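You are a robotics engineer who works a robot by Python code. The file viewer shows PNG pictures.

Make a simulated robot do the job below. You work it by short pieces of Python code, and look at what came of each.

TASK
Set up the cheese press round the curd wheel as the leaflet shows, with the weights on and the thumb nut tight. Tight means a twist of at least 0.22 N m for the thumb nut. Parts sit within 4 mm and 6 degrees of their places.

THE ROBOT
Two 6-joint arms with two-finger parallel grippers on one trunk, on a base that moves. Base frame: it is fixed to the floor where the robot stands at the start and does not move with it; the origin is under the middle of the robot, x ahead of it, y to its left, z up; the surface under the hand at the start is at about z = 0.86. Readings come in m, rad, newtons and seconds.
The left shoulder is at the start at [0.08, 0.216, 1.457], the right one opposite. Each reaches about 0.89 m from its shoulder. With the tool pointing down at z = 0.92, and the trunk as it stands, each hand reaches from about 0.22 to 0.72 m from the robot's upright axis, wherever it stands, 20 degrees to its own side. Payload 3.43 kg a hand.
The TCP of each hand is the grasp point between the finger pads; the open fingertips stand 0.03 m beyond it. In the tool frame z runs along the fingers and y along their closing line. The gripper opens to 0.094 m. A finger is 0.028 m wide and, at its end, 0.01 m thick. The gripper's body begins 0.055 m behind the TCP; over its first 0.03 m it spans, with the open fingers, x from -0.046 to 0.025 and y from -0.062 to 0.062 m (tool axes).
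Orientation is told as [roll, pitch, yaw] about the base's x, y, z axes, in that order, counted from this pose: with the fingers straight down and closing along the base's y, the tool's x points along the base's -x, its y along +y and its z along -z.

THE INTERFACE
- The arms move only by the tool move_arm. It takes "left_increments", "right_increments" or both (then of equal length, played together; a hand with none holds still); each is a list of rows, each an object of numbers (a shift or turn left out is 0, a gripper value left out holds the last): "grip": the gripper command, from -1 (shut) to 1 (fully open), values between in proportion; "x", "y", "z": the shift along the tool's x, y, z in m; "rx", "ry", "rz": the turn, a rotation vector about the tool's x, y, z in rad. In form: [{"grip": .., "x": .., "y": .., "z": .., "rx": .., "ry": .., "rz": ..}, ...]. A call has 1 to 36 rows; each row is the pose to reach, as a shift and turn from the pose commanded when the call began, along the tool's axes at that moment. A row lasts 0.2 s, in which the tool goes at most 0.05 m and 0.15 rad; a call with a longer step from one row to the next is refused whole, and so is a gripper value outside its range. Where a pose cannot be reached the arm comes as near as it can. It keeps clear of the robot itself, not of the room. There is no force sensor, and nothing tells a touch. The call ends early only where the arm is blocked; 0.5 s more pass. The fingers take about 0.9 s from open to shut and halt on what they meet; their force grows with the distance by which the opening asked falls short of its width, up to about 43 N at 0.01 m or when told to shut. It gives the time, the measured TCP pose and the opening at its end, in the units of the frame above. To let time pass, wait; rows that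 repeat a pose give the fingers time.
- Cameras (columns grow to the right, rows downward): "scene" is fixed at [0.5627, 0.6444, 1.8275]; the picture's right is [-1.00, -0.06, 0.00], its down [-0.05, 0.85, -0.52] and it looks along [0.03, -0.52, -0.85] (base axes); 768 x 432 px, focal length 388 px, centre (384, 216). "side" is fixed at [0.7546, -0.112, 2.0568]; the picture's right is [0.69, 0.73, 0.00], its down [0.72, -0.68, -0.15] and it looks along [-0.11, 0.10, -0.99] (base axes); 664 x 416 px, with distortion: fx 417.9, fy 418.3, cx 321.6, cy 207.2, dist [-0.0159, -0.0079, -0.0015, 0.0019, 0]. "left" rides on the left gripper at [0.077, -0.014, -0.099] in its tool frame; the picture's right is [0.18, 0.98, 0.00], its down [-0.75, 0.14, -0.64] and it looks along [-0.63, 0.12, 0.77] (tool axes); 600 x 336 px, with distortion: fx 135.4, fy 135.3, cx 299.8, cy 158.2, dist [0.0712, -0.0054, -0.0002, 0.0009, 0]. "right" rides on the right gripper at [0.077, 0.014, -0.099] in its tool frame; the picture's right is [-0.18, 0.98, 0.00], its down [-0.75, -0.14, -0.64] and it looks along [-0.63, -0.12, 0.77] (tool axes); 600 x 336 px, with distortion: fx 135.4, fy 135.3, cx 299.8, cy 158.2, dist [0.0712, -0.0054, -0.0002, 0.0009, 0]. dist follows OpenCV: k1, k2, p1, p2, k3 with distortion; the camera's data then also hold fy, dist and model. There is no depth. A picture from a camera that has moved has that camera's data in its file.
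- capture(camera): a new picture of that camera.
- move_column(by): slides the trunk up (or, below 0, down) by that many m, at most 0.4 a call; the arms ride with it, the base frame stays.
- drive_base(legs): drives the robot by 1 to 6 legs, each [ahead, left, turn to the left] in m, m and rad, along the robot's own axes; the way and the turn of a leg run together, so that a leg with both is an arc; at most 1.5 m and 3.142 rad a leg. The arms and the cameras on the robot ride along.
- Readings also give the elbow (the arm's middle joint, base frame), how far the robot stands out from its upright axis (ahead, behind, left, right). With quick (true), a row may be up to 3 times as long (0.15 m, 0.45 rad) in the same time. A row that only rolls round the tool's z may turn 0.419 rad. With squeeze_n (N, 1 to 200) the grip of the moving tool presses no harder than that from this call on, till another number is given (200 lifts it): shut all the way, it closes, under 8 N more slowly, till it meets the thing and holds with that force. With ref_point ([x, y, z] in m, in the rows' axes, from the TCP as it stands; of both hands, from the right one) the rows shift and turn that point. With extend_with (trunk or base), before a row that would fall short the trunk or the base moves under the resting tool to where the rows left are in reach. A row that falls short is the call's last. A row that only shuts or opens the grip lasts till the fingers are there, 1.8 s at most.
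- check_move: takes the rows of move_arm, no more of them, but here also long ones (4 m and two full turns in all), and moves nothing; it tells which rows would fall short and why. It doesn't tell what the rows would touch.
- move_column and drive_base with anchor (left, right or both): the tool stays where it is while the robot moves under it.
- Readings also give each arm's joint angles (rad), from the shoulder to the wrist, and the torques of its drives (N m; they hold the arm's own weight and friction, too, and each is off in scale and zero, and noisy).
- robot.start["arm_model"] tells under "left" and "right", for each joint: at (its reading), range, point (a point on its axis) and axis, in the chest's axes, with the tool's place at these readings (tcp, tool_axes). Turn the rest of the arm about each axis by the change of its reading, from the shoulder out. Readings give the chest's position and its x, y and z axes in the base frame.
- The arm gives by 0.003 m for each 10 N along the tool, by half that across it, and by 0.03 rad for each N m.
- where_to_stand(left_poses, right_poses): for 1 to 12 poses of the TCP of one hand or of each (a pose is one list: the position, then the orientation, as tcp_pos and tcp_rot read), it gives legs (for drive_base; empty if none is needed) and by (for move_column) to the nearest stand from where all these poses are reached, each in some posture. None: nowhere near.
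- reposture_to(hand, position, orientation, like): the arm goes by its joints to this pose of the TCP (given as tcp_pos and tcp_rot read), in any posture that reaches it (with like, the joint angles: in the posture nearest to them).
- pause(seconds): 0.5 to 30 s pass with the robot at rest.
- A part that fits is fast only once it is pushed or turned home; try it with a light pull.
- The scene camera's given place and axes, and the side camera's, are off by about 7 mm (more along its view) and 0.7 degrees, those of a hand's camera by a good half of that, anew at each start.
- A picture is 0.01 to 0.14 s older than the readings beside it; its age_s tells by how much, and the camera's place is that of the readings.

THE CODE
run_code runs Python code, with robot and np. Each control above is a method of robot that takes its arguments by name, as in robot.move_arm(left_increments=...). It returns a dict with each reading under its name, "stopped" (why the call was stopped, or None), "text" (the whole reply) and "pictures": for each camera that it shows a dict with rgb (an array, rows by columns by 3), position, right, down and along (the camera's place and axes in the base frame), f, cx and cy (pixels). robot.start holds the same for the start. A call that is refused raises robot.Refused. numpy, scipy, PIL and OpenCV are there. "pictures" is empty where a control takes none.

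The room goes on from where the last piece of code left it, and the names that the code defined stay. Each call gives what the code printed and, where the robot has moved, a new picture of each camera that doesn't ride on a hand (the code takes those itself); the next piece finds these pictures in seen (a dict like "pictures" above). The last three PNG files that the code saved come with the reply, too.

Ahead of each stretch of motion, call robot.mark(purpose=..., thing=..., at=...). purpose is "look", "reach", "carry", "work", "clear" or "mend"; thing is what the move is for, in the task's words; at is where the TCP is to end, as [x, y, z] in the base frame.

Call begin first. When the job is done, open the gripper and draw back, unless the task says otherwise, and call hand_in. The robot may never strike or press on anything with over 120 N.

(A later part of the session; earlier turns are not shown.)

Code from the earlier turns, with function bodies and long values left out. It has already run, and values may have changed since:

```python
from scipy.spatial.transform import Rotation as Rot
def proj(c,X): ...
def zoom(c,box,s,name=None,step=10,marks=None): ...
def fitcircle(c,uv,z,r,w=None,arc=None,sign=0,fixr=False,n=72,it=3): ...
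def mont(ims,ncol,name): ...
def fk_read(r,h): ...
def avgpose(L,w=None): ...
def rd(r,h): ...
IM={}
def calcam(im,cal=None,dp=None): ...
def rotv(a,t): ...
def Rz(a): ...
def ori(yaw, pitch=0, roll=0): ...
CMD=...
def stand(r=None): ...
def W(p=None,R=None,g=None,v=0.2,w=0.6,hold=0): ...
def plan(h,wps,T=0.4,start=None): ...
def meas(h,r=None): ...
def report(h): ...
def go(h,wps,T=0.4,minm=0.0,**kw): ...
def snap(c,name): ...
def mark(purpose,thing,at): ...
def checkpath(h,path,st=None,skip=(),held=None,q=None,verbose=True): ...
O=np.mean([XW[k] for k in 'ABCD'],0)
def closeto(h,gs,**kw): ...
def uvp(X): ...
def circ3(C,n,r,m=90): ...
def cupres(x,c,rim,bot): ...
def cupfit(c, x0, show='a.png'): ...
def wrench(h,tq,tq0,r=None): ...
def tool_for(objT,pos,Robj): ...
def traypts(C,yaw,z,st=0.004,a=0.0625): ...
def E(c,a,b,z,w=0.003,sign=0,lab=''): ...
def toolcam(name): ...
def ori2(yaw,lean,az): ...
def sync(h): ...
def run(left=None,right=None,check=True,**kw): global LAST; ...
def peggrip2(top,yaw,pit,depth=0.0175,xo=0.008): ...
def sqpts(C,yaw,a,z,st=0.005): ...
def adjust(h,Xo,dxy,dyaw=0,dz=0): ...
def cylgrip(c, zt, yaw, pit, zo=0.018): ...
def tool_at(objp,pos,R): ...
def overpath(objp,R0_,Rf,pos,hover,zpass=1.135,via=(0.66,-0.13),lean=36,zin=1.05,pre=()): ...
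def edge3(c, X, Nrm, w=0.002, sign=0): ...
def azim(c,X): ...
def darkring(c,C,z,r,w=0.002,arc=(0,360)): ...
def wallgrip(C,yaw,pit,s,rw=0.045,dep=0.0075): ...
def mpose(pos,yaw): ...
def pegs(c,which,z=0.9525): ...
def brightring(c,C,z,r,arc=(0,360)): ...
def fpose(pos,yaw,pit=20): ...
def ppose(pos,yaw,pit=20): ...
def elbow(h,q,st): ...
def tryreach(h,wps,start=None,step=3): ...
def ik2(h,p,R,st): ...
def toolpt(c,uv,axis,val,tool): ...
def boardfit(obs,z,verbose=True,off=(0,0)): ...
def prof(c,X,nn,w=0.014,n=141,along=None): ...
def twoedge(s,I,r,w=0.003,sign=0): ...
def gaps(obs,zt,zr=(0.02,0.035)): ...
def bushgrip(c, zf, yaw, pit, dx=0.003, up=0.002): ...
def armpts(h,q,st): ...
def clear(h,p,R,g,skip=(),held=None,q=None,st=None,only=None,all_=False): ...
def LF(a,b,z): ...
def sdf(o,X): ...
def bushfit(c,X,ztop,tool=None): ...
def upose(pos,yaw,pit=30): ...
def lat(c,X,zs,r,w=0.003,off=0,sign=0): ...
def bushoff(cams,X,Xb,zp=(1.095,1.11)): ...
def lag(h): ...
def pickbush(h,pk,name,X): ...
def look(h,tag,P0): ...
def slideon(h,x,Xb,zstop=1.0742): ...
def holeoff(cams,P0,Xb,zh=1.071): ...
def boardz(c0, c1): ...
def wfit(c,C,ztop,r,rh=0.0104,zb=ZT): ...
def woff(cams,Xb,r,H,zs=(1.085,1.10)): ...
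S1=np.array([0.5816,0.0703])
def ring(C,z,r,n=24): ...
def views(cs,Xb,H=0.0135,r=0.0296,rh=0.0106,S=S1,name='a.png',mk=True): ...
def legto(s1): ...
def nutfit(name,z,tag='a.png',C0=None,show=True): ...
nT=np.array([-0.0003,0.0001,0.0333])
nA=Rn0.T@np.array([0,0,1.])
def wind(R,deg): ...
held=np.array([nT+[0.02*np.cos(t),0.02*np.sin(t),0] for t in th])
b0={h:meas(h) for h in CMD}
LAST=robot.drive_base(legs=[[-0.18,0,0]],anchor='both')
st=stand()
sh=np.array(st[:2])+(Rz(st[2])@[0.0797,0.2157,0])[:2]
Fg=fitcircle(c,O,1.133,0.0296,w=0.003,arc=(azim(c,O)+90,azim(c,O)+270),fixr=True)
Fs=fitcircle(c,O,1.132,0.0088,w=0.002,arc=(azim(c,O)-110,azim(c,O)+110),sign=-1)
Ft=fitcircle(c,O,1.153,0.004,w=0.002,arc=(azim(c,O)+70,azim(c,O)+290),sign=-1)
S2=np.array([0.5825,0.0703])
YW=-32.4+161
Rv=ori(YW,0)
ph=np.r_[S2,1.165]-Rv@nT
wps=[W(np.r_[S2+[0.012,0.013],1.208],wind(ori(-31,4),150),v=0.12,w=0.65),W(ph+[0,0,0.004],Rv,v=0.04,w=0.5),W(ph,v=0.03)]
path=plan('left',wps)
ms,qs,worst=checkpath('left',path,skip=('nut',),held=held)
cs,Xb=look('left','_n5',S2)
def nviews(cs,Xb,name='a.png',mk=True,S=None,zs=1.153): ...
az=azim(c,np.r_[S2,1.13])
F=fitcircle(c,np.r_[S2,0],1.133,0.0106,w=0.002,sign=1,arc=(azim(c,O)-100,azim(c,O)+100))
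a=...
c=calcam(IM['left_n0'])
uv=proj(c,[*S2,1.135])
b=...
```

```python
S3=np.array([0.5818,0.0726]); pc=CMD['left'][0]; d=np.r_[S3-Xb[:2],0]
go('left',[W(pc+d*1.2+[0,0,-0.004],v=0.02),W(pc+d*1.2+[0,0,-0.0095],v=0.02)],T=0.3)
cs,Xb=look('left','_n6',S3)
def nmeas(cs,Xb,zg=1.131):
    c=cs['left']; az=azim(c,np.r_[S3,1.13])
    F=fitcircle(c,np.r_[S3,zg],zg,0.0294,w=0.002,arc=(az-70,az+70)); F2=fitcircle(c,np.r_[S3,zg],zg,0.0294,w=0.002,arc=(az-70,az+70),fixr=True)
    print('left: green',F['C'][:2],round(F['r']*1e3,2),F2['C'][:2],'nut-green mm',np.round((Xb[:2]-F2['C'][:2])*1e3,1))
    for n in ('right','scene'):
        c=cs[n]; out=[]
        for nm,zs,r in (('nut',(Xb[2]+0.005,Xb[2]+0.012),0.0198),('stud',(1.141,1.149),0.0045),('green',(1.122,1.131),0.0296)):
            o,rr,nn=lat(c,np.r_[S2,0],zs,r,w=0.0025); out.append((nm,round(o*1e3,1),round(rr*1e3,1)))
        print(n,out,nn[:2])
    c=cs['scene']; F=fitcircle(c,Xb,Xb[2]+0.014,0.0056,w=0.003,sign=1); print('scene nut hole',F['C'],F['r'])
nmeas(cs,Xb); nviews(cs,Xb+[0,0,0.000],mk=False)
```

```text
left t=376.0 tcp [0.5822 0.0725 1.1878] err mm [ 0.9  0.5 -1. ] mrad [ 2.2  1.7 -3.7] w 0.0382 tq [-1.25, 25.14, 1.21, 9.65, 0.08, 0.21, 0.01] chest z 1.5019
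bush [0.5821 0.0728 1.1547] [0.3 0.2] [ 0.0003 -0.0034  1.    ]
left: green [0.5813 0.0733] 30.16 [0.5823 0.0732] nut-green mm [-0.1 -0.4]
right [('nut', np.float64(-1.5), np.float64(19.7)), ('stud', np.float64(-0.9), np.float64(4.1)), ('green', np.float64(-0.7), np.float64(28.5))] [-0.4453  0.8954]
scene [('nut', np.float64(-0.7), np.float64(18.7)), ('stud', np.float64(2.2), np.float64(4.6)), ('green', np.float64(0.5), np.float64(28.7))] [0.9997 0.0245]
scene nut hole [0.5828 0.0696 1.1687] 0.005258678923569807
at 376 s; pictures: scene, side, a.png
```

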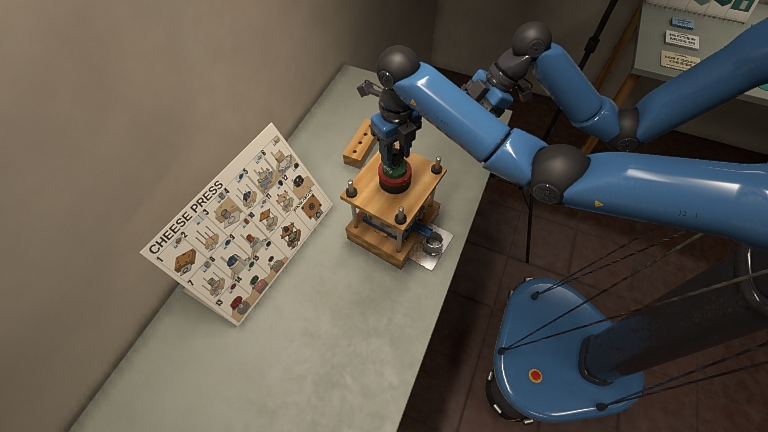

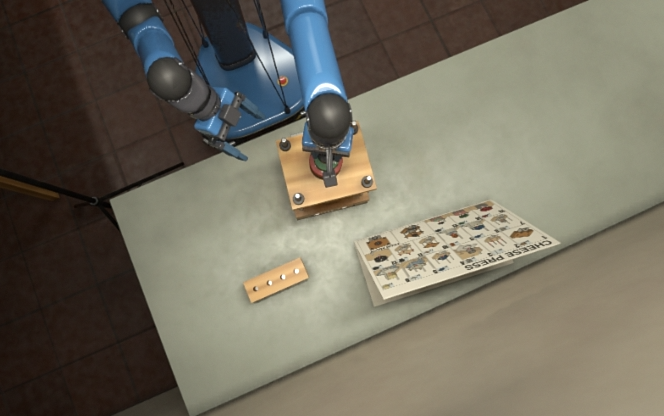

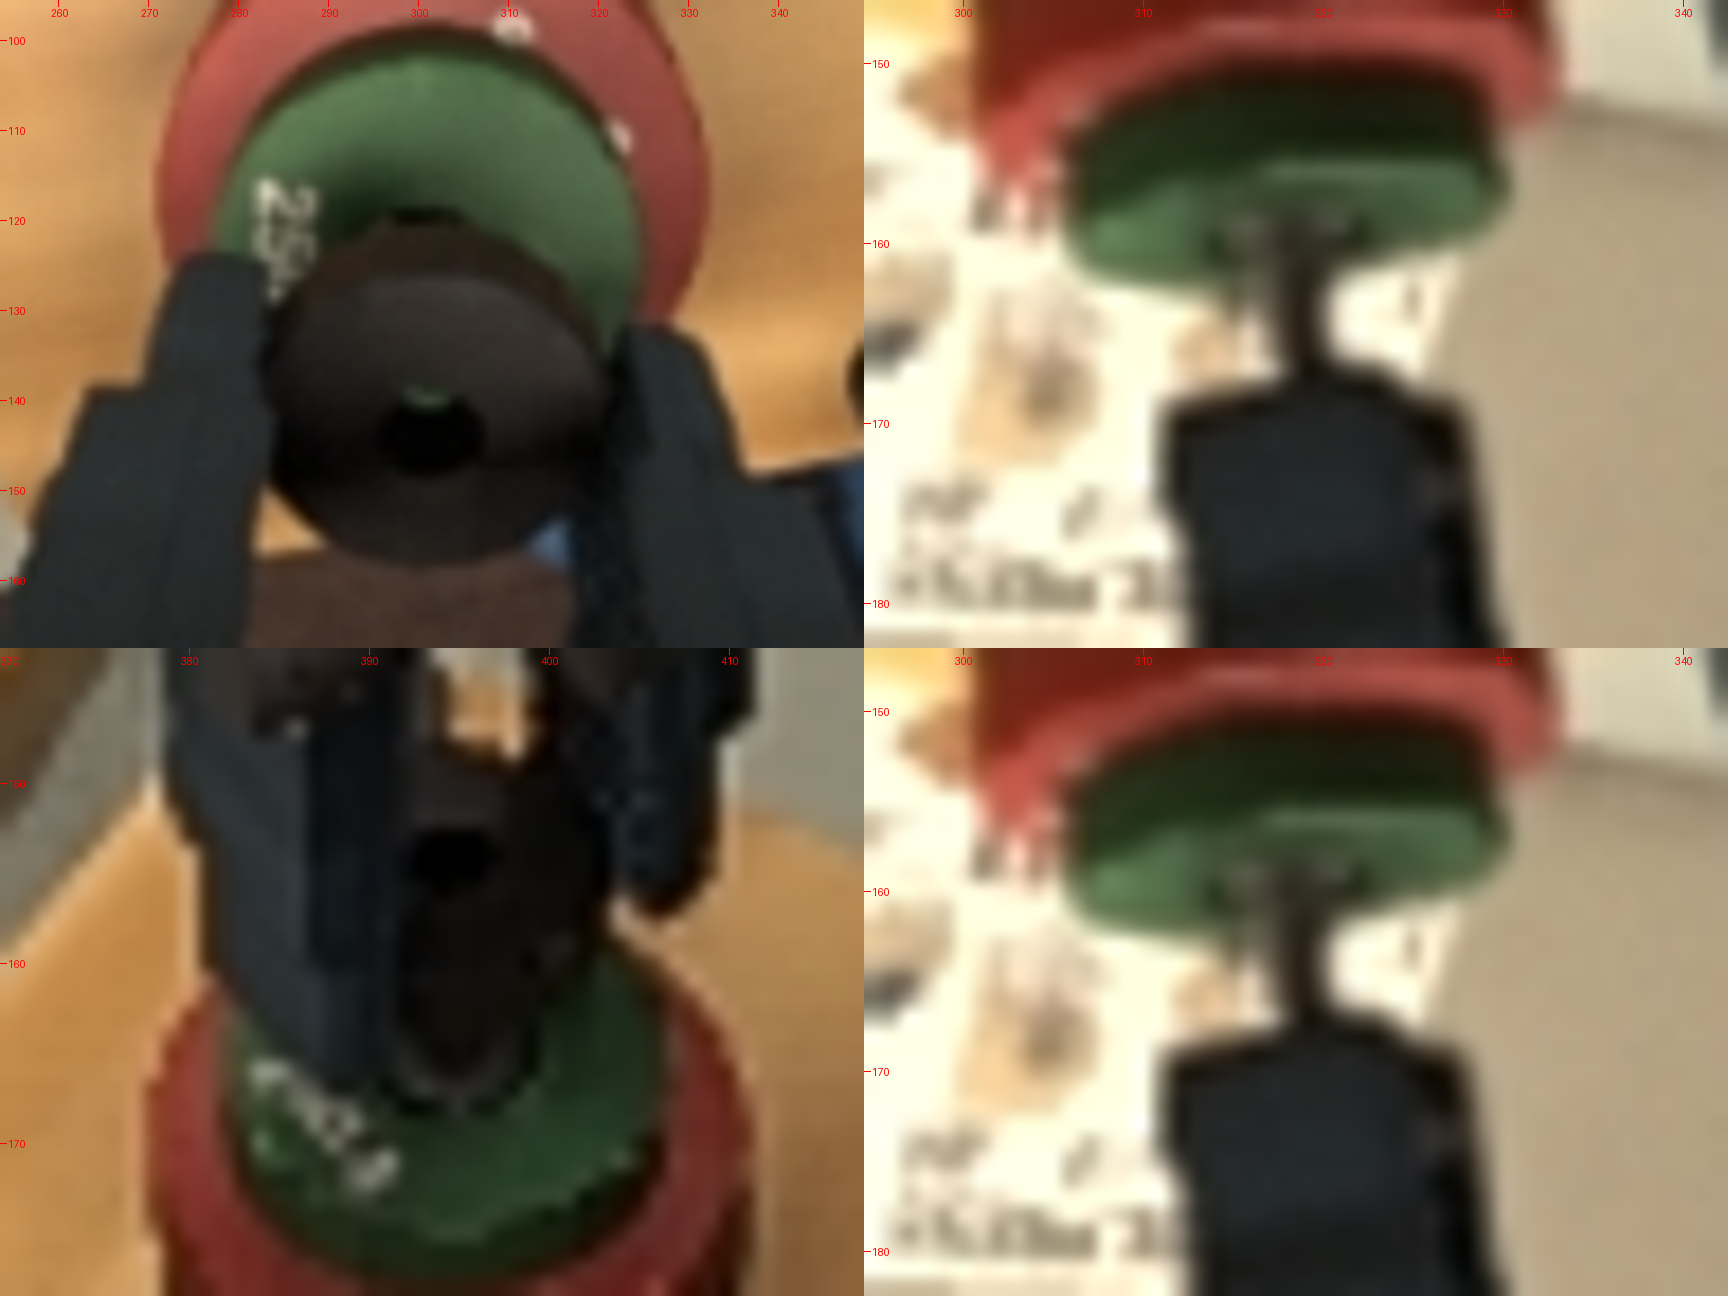

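```python
tq0=LAST['left_joint torques']; pc=CMD['left'][0]
go('left',[W(pc+[-0.0003,0.0005,-0.008],v=0.02)],T=0.3)
cs,Xb=look('left','_n7',S3); print(wrench('left',LAST['left_joint torques'],tq0))
if lag('left')<0.001:
    go('left',[W(CMD['left'][0]+[0,0,-0.005],v=0.02)],T=0.3)
    cs,Xb=look('left','_n8',S3); print(wrench('left',LAST['left_joint torques'],tq0))
nviews(cs,Xb,mk=False)
```

```text
left t=377.2 tcp [0.5827 0.0729 1.1801] err mm [ 1.6  0.4 -0.7] mrad [ 1.9  1.1 -2.8] w 0.0382 tq [-1.15, 25.39, 0.81, 8.78, -0.08, 0.53, 0.03] chest z 1.5019
bush [0.5827 0.0732 1.1467] [0.9 0.6] [ 0.0001 -0.0027  1.    ]
(array([-8.6907,  5.3258,  1.9836]), array([-1.0583, -1.4246, -0.0232]))
left t=377.9 tcp [0.5807 0.0734 1.1744] err mm [-0.4  0.9 -1.4] mrad [ 0.7  1.5 -3. ] w 0.0382 tq [-1.32, 25.22, 0.9, 9.32, -0.12, 0.23, 0.04] chest z 1.5019
bush [0.5808 0.0739 1.1409] [-1.   1.3] [ 0.0003 -0.0018  1.    ]
(array([-2.7189,  1.8985,  0.5409]), array([-0.5476, -0.4341, -0.0296]))
at 378 s; pictures: scene, side, a.png
```

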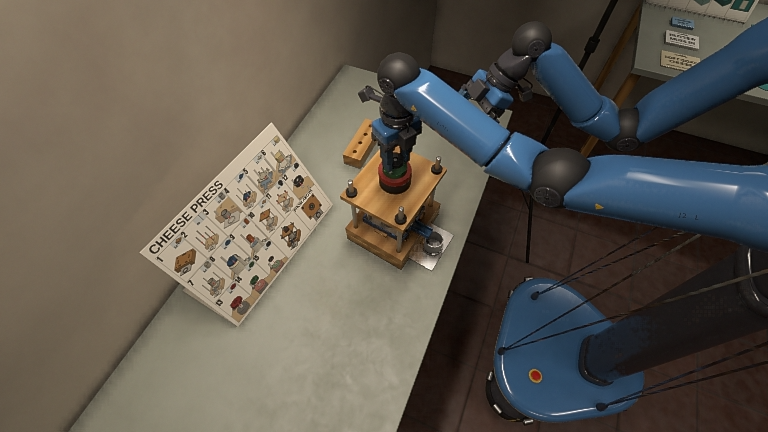

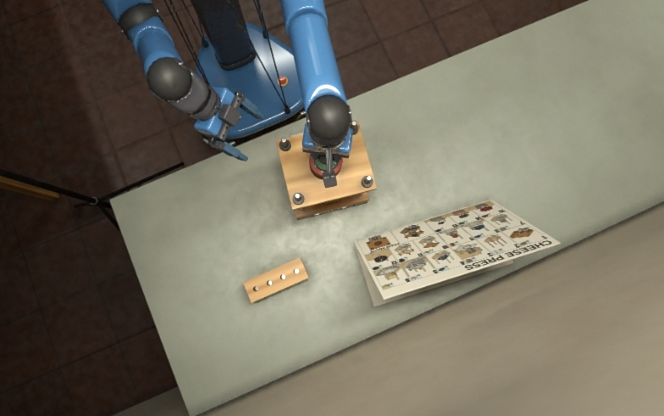

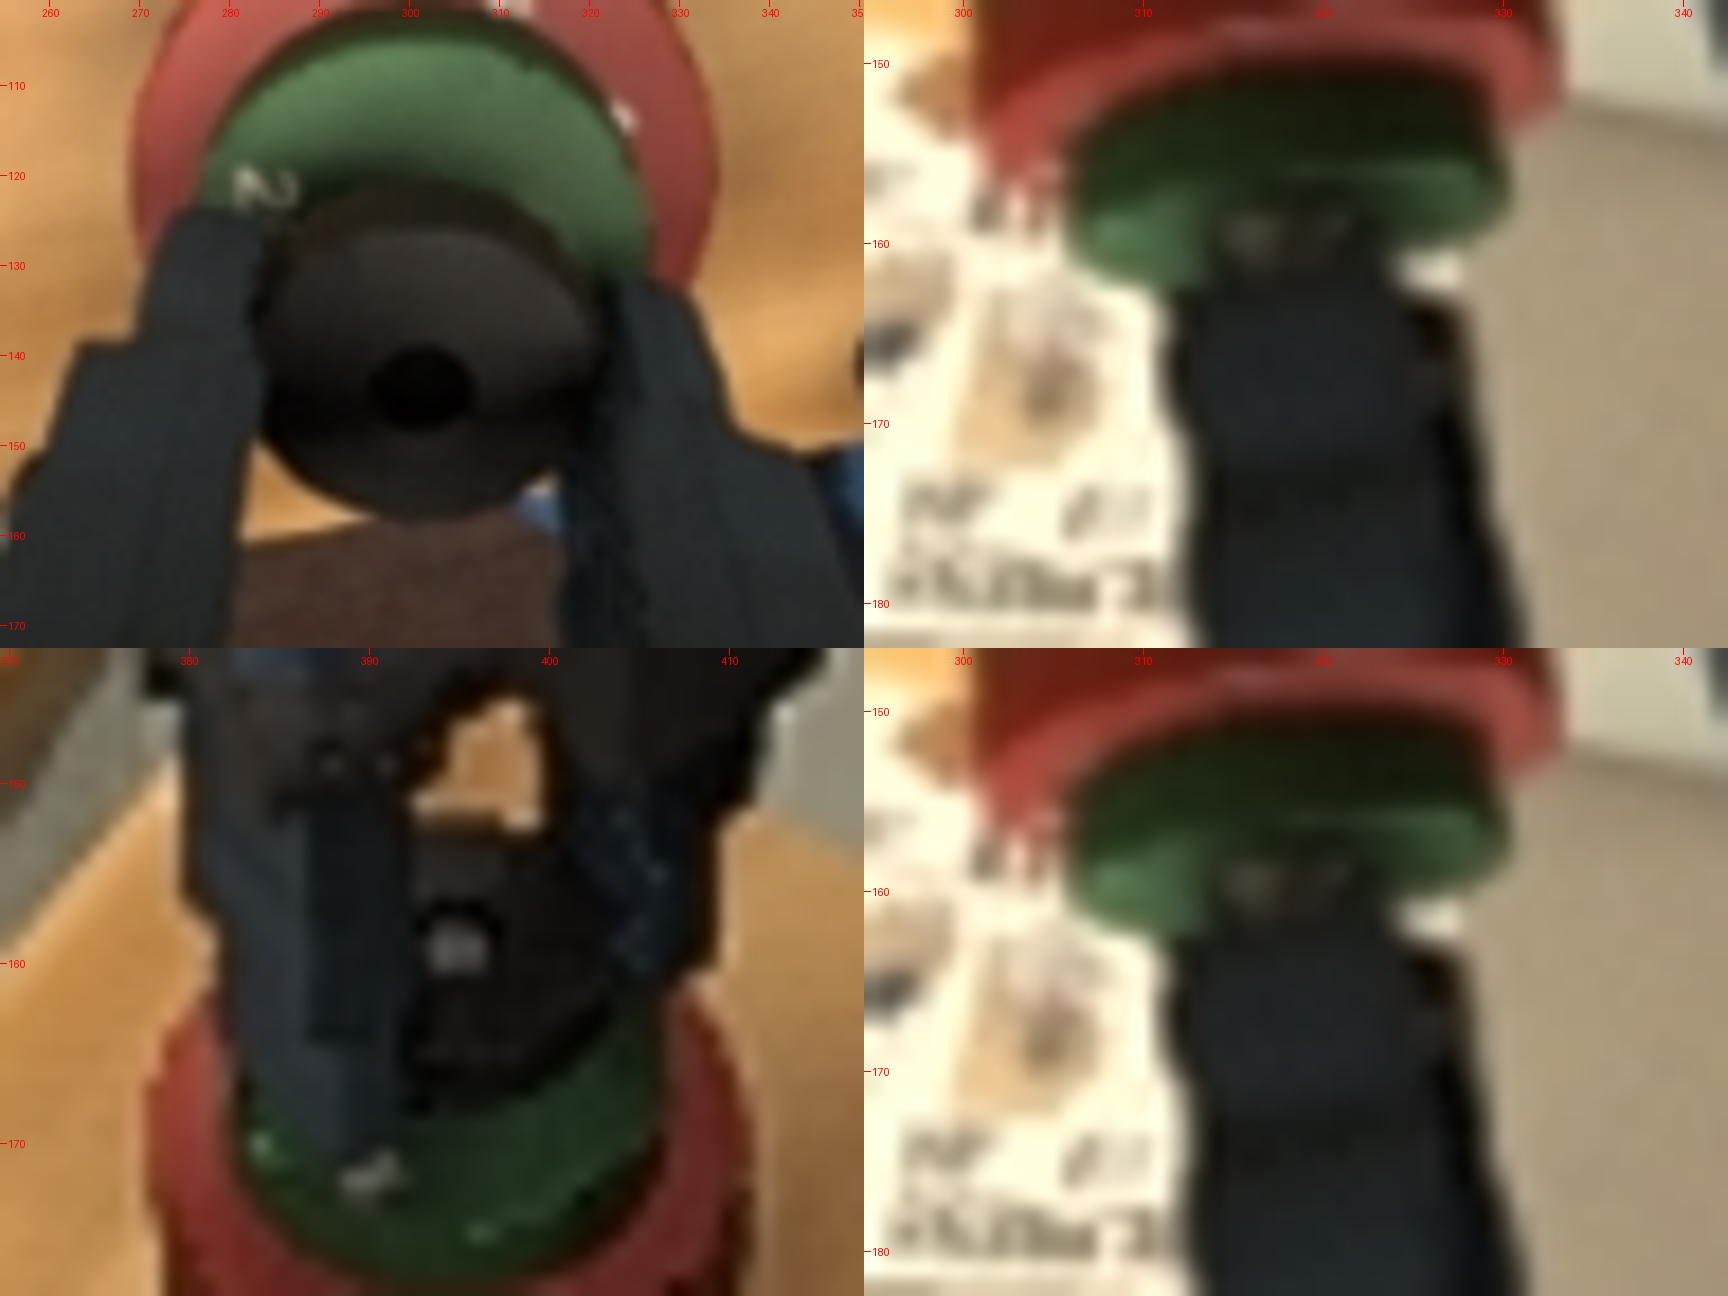

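```python
for k in range(2):
    go('left',[W(CMD['left'][0]+[0.0002,-0.0002,-0.0045],v=0.02)],T=0.3)
    cs,Xb=look('left','_n9%d'%k,S3); print(wrench('left',LAST['left_joint torques'],tq0))
    if lag('left')>0.0003: break
nutfit('left_n9%d'%k,Xb[2]+0.012,show=False)
nviews(cs,Xb,mk=False)
```

```text
left t=378.8 tcp [0.5802 0.0732 1.1738] err mm [-1.1  0.9  2.5] mrad [-0.8 -0.4 -3.1] w 0.0382 tq [-0.89, 20.0, 1.43, 6.18, -0.19, 0.37, 0.13] chest z 1.5032
bush [0.5806 0.0734 1.1403] [-1.2  0.8] [-0.0014 -0.0003  1.    ]
(array([-7.6279,  4.3589, 10.0746]), array([-1.0156, -1.2956, -0.12  ]))
in tool: hole [-0.0002  0.0002  0.0213] 6.0 far [0.0001 0.0001 0.0213] foot [ 0.0003 -0.0012  0.0333]
at 379 s; pictures: scene, side, a.png
```

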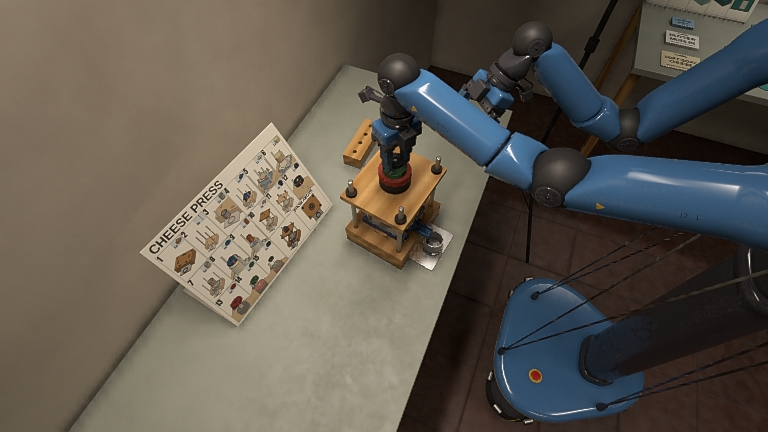

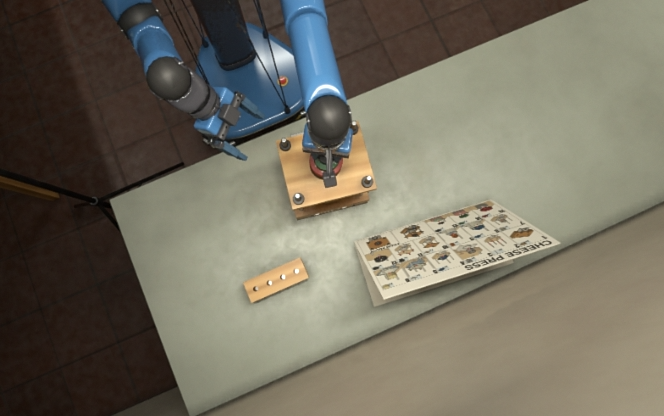

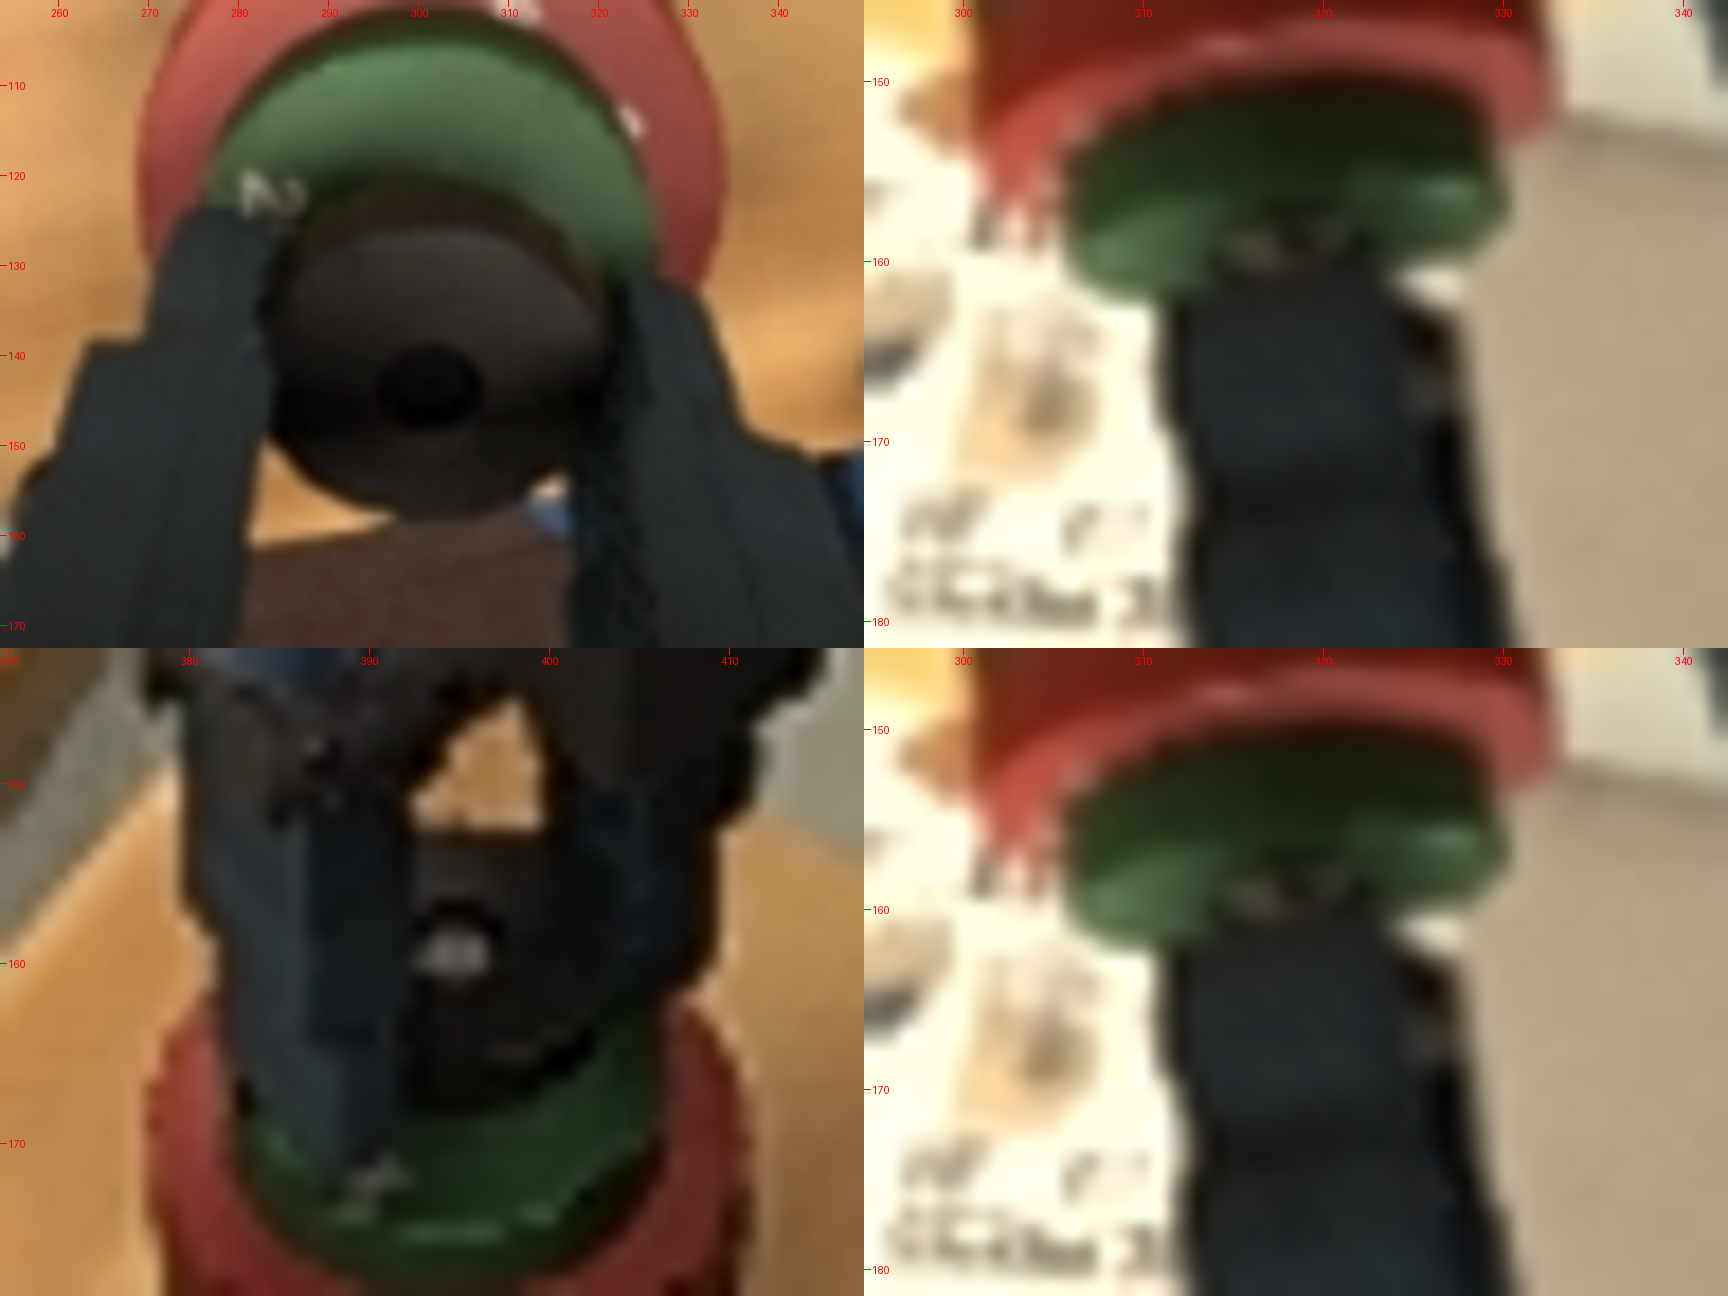

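```python
TL=[]
def state(tag=''):
    p,R=avgpose([rd(LAST,'left'),fk_read(LAST,'left')]); pc,Rc,_=CMD['left']; e=Rot.from_matrix(R@Rc.T).as_rotvec()
    q=LAST['left_joint angles']; tq=LAST['left_joint torques']; F,M=wrench('left',tq,tq0)
    TL.append((tag,LAST['t'],p,q[6],tq[6],e[2])); print(tag,'tcp',p,'q7',q[6],'tq7',tq[6],'yaw lag mrad %.1f'%(e[2]*1e3),'z lag %.1f'%((p[2]-pc[2])*1e3),'F',np.round(F,1),'w',LAST['left_gripper_width'])
def turnrows(total,step=0.41,ramp=True):
    n=int(np.ceil(abs(total)/step+(1 if ramp else 0))); w=np.ones(n)
    if ramp and n>2: w[0]=w[-1]=0.5
    return np.cumsum(w)/w.sum()
def turn(total,dz=0,g=None,step=0.41,ramp=True,**kw):
    p,R,g0=CMD['left']; g=g0 if g is None else g
    path=[(p+R@np.array([0,0,dz*s]),R@rotv([0,0,1.],total*s),g) for s in turnrows(total,step,ramp)]
    rw=[dict(z=float(dz*s),rz=float(total*s),grip=float(g/0.047-1)) if dz else dict(rz=float(total*s),grip=float(g/0.047-1)) for s in turnrows(total,step,ramp)]
    ck=robot.check_move(left_increments=rw)['text']
    if 'every row is in reach' not in ck or len(ck)>60: print(ck); raise RuntimeError('check')
    global LAST
    LAST=robot.move_arm(left_increments=rw,**kw); CMD['left']=list(path[-1])
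    if LAST['stopped']: print(LAST['text']); raise RuntimeError('stopped')
state('start')
mark('work','thumb nut',[0.581,0.073,1.165])
turn(2.05); state('a')
cs,Xb=look('left','_t1',S3); nutfit('left_t1',Xb[2]+0.012,show=False); nviews(cs,Xb,mk=False)
```

```text
start tcp [0.5802 0.0732 1.1738] q7 2.805 tq7 0.13 yaw lag mrad -3.1 z lag 2.5 F [-7.6  4.4 10.1] w 0.0382
a tcp [0.5831 0.0729 1.1738] q7 0.757 tq7 -0.11 yaw lag mrad 2.4 z lag 2.5 F [-5.9  2.9  5.9] w 0.0382
bush [0.5838 0.0723 1.1404] [ 2.  -0.3] [-0.0032  0.0029  1.    ]
in tool: hole [0.0011 0.0001 0.0213] 6.7 far [ 0.0002 -0.0002  0.0213] foot [-0.0003  0.0002  0.0333]
at 380 s; pictures: scene, side, a.png
```

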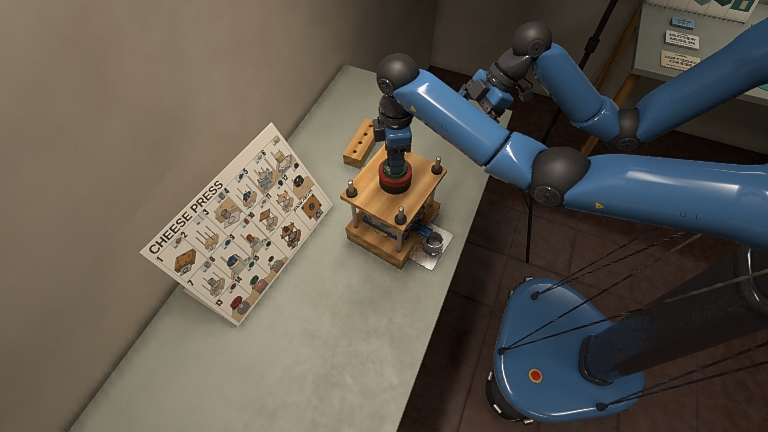

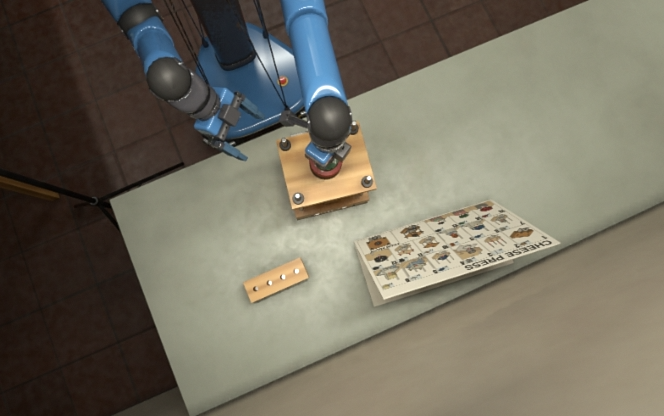

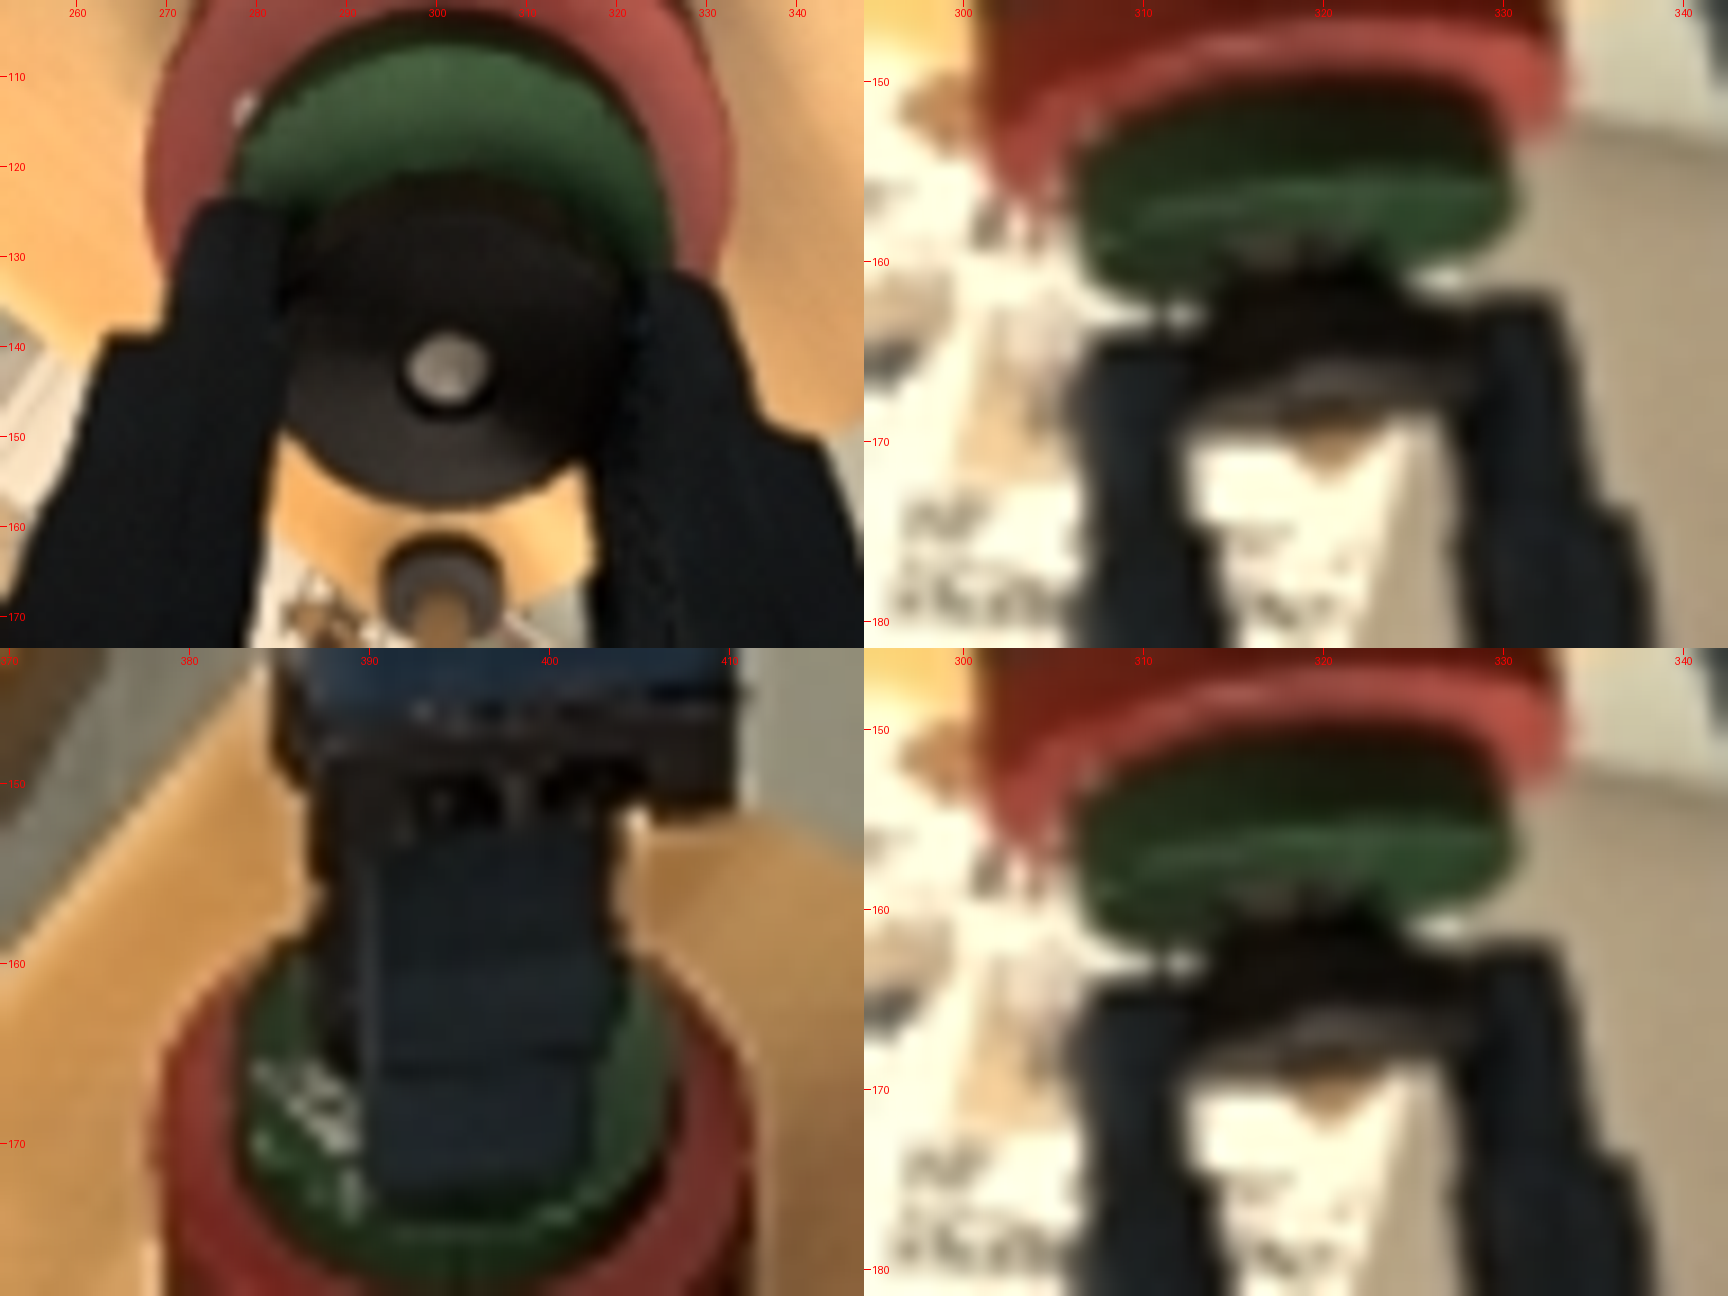

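```python
turn(3.6); state('b')
cs,Xb=look('left','_t2',S3); nutfit('left_t2',Xb[2]+0.012,show=False); nviews(cs,Xb,mk=False)
```

```text
b tcp [0.5811 0.0732 1.1737] q7 -2.84 tq7 0.0 yaw lag mrad 3.3 z lag 2.4 F [ 1.2 -1.6  3.3] w 0.0382
bush [0.5809 0.0728 1.1399] [-0.9  0.2] [0.0016 0.0018 1.    ]
in tool: hole [ 0.0009 -0.0001  0.0213] 6.0 far [ 0.0002 -0.      0.0213] foot [-0.0003  0.0003  0.0333]
at 383 s; pictures: scene, side, a.png
```

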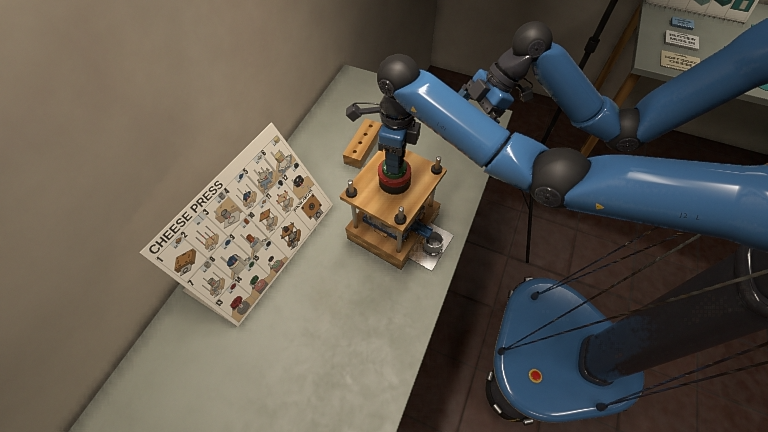

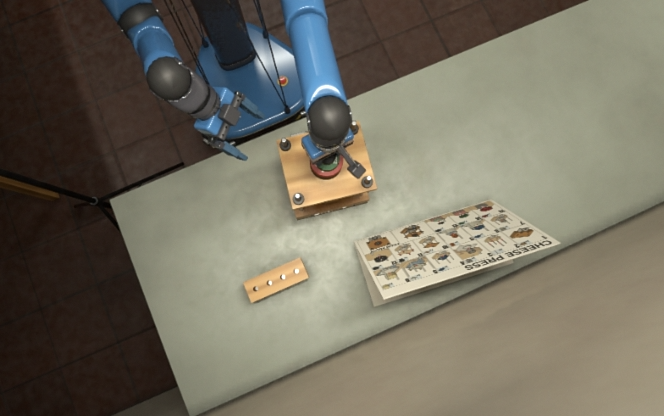

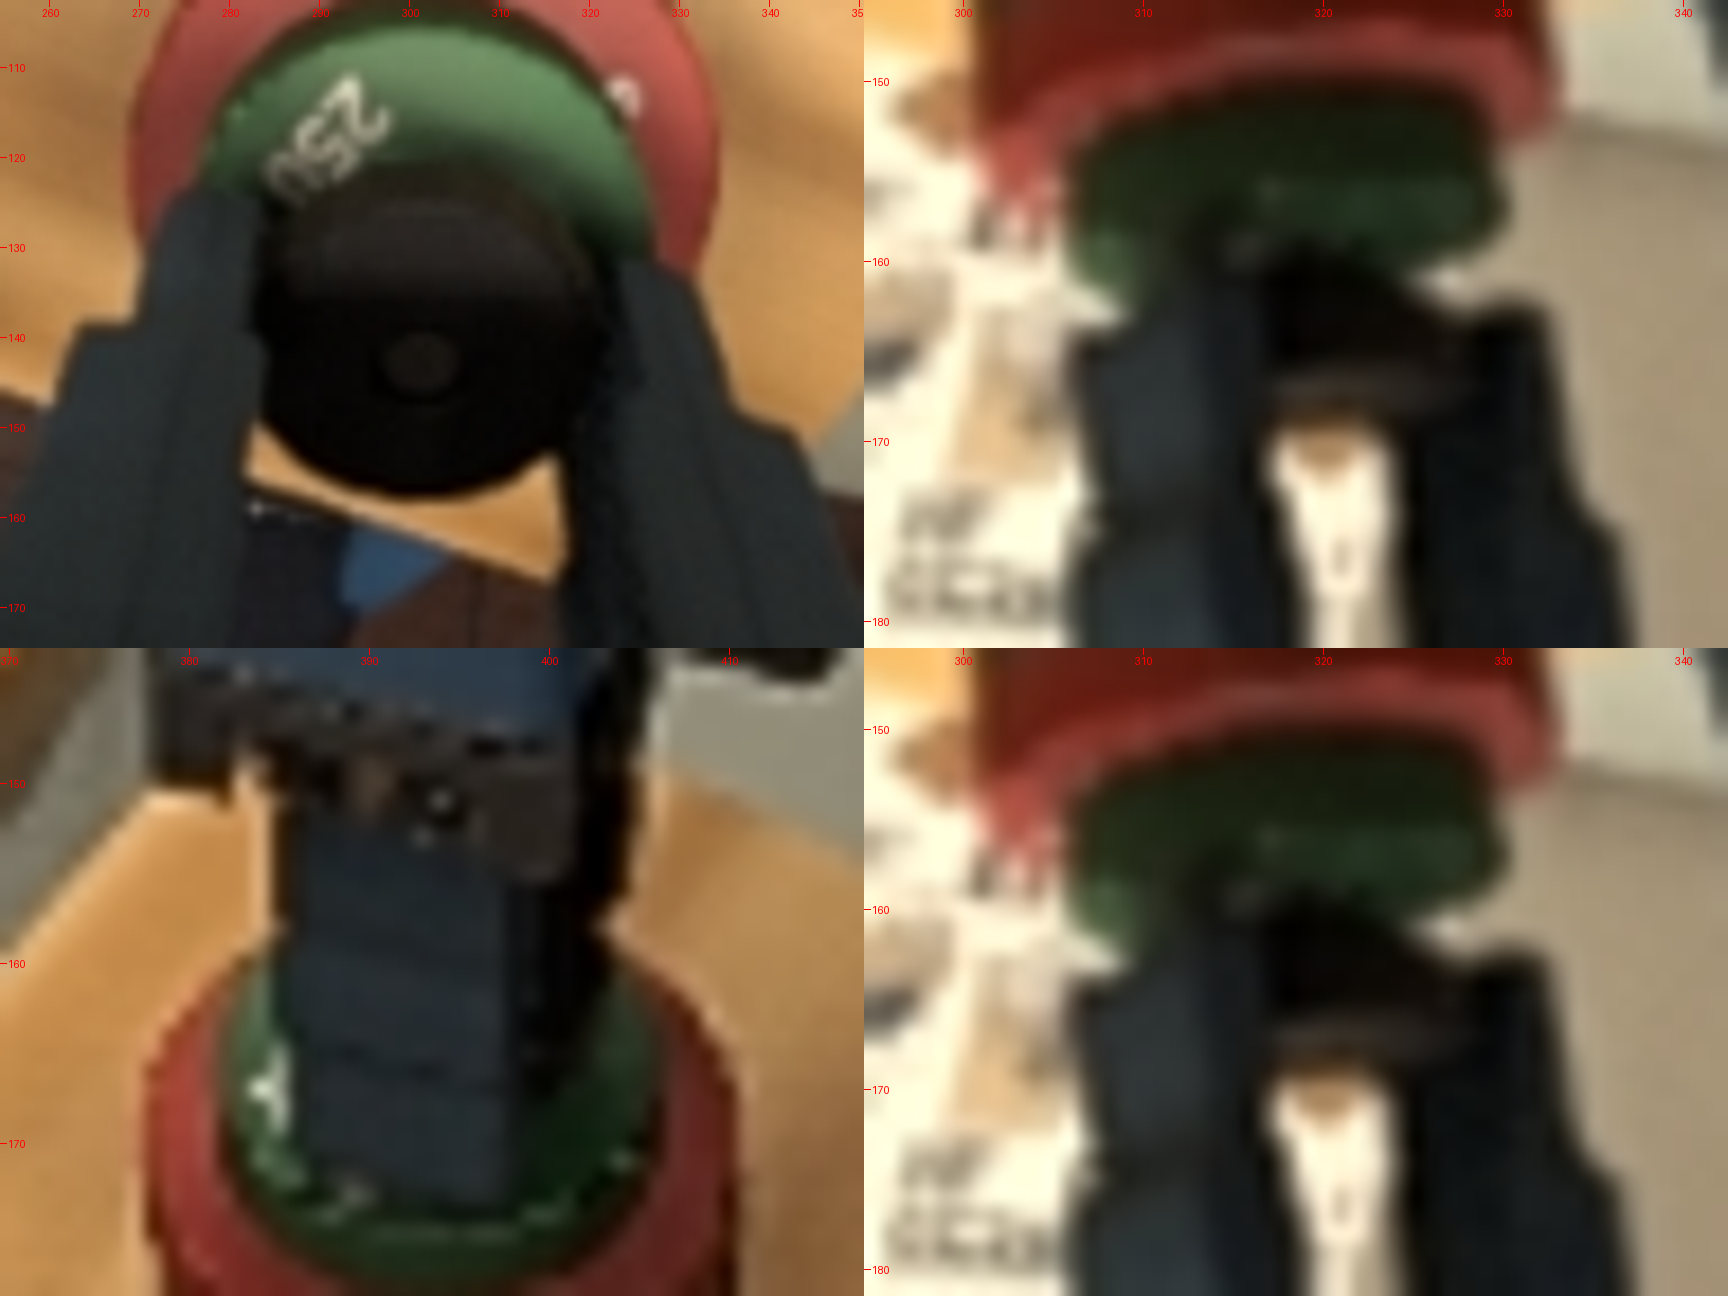

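```python
print(LAST['text'])
ims=[]
for n in ('left_n8','left_n90','left_t1','left_t2'):
    c=calcam(IM[n]); a=c['rgb'][118:162,278:326].astype(float); a=(255*np.clip(a/70,0,1)**0.7).astype(np.uint8); g=c['rgb'].copy(); g[118:162,278:326]=a
    ims.append(zoom(g,(278,118,326,162),14))
    p,R=IM[n]['tool']; az=azim(c,np.r_[S3,1.13])
    F=fitcircle(c,np.r_[S3,1.119],1.119,0.0395,w=0.0025,arc=[(az-100,az-40),(az+40,az+100)]); G=fitcircle(c,np.r_[S3,1.131],1.131,0.0294,w=0.002,arc=(az-85,az+85))
    print(n,'tool',p,'red',F['C'][:2],round(F['r']*1e3,2),'green',G['C'][:2],round(G['r']*1e3,2))
mont(ims,2,'a.png')
print([k for k in IM if 'leaf' in k.lower()], len(IM)); print(list(IM)[:40])
```

```text
t: 382.8
left_tcp_pos: [0.5815, 0.0741, 1.173]
left_tcp_rot: [0.003, -0.002, 2.882]
left_gripper_width: 0.0382
left_joint angles: [-0.225, 0.967, 0.0, 0.878, 0.005, -1.845, -2.84]
left_joint torques: [-0.84, 22.82, 0.63, 8.72, -0.42, 0.23, 0.0]
left_elbow: [0.3136, 0.2394, 1.3237]
right_tcp_pos: [0.4224, -0.0286, 1.1812]
right_tcp_rot: [-0.005, -0.582, 0.449]
right_gripper_width: 0.0918
right_joint angles: [-0.143, 0.358, 0.0, 1.913, 0.34, -1.775, -0.487]
right_joint torques: [0.21, 15.47, -1.76, 6.38, 0.36, 0.62, -0.05]
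right_elbow: [0.0607, -0.0265, 1.1774]
left joints allow a turn about the tool's z of: [0.175, -5.76]
trunk travel left (down, up): [-0.834, 0.006]
robot x, y, heading: [-0.1023, 0.2362, -0.339]
stands out: [0.802, 0.407, 0.373, 0.341]
chest position: [-0.1029, 0.2345, 1.5037]
chest axes: [[0.9438, -0.3306, 0.0004], [0.3306, 0.9438, 0.0002], [-0.0004, 0.0, 1.0]]
left_n8 tool [0.5811 0.0737 1.1742] red [0.5841 0.0702] 38.22 green [0.5816 0.0744] 30.78
left_n90 tool [0.5808 0.0733 1.1736] red [0.5834 0.0704] 38.32 green [0.5805 0.0747] 31.66
left_t1 tool [0.5834 0.0722 1.1737] red [0.581  0.0703] 38.45 green [0.5842 0.0716] 29.72
left_t2 tool [0.5813 0.0729 1.1732] red [0.5848 0.0717] 38.43 green [0.5827 0.0726] 29.01
[] 357
['scene0', 'side0', 'left0', 'right0', 'right1', 'left1', 'scene1', 'side1', 'right2', 'right3', 'right4', 'scene4', 'side4', 'left4', 'right5', 'scene5', 'right6', 'scene6', 'right7', 'scene7', 'right8', 'right9', 'right10', 'scene10', 'right11', 'scene11', 'right12', 'right13', 'scene13', 'right14', 'right15', 'right16', 'scene16', 'right17', 'scene17', 'side17', 'right20', 'left20', 'left21', 'left21b']
at 383 s; pictures: a.png
```

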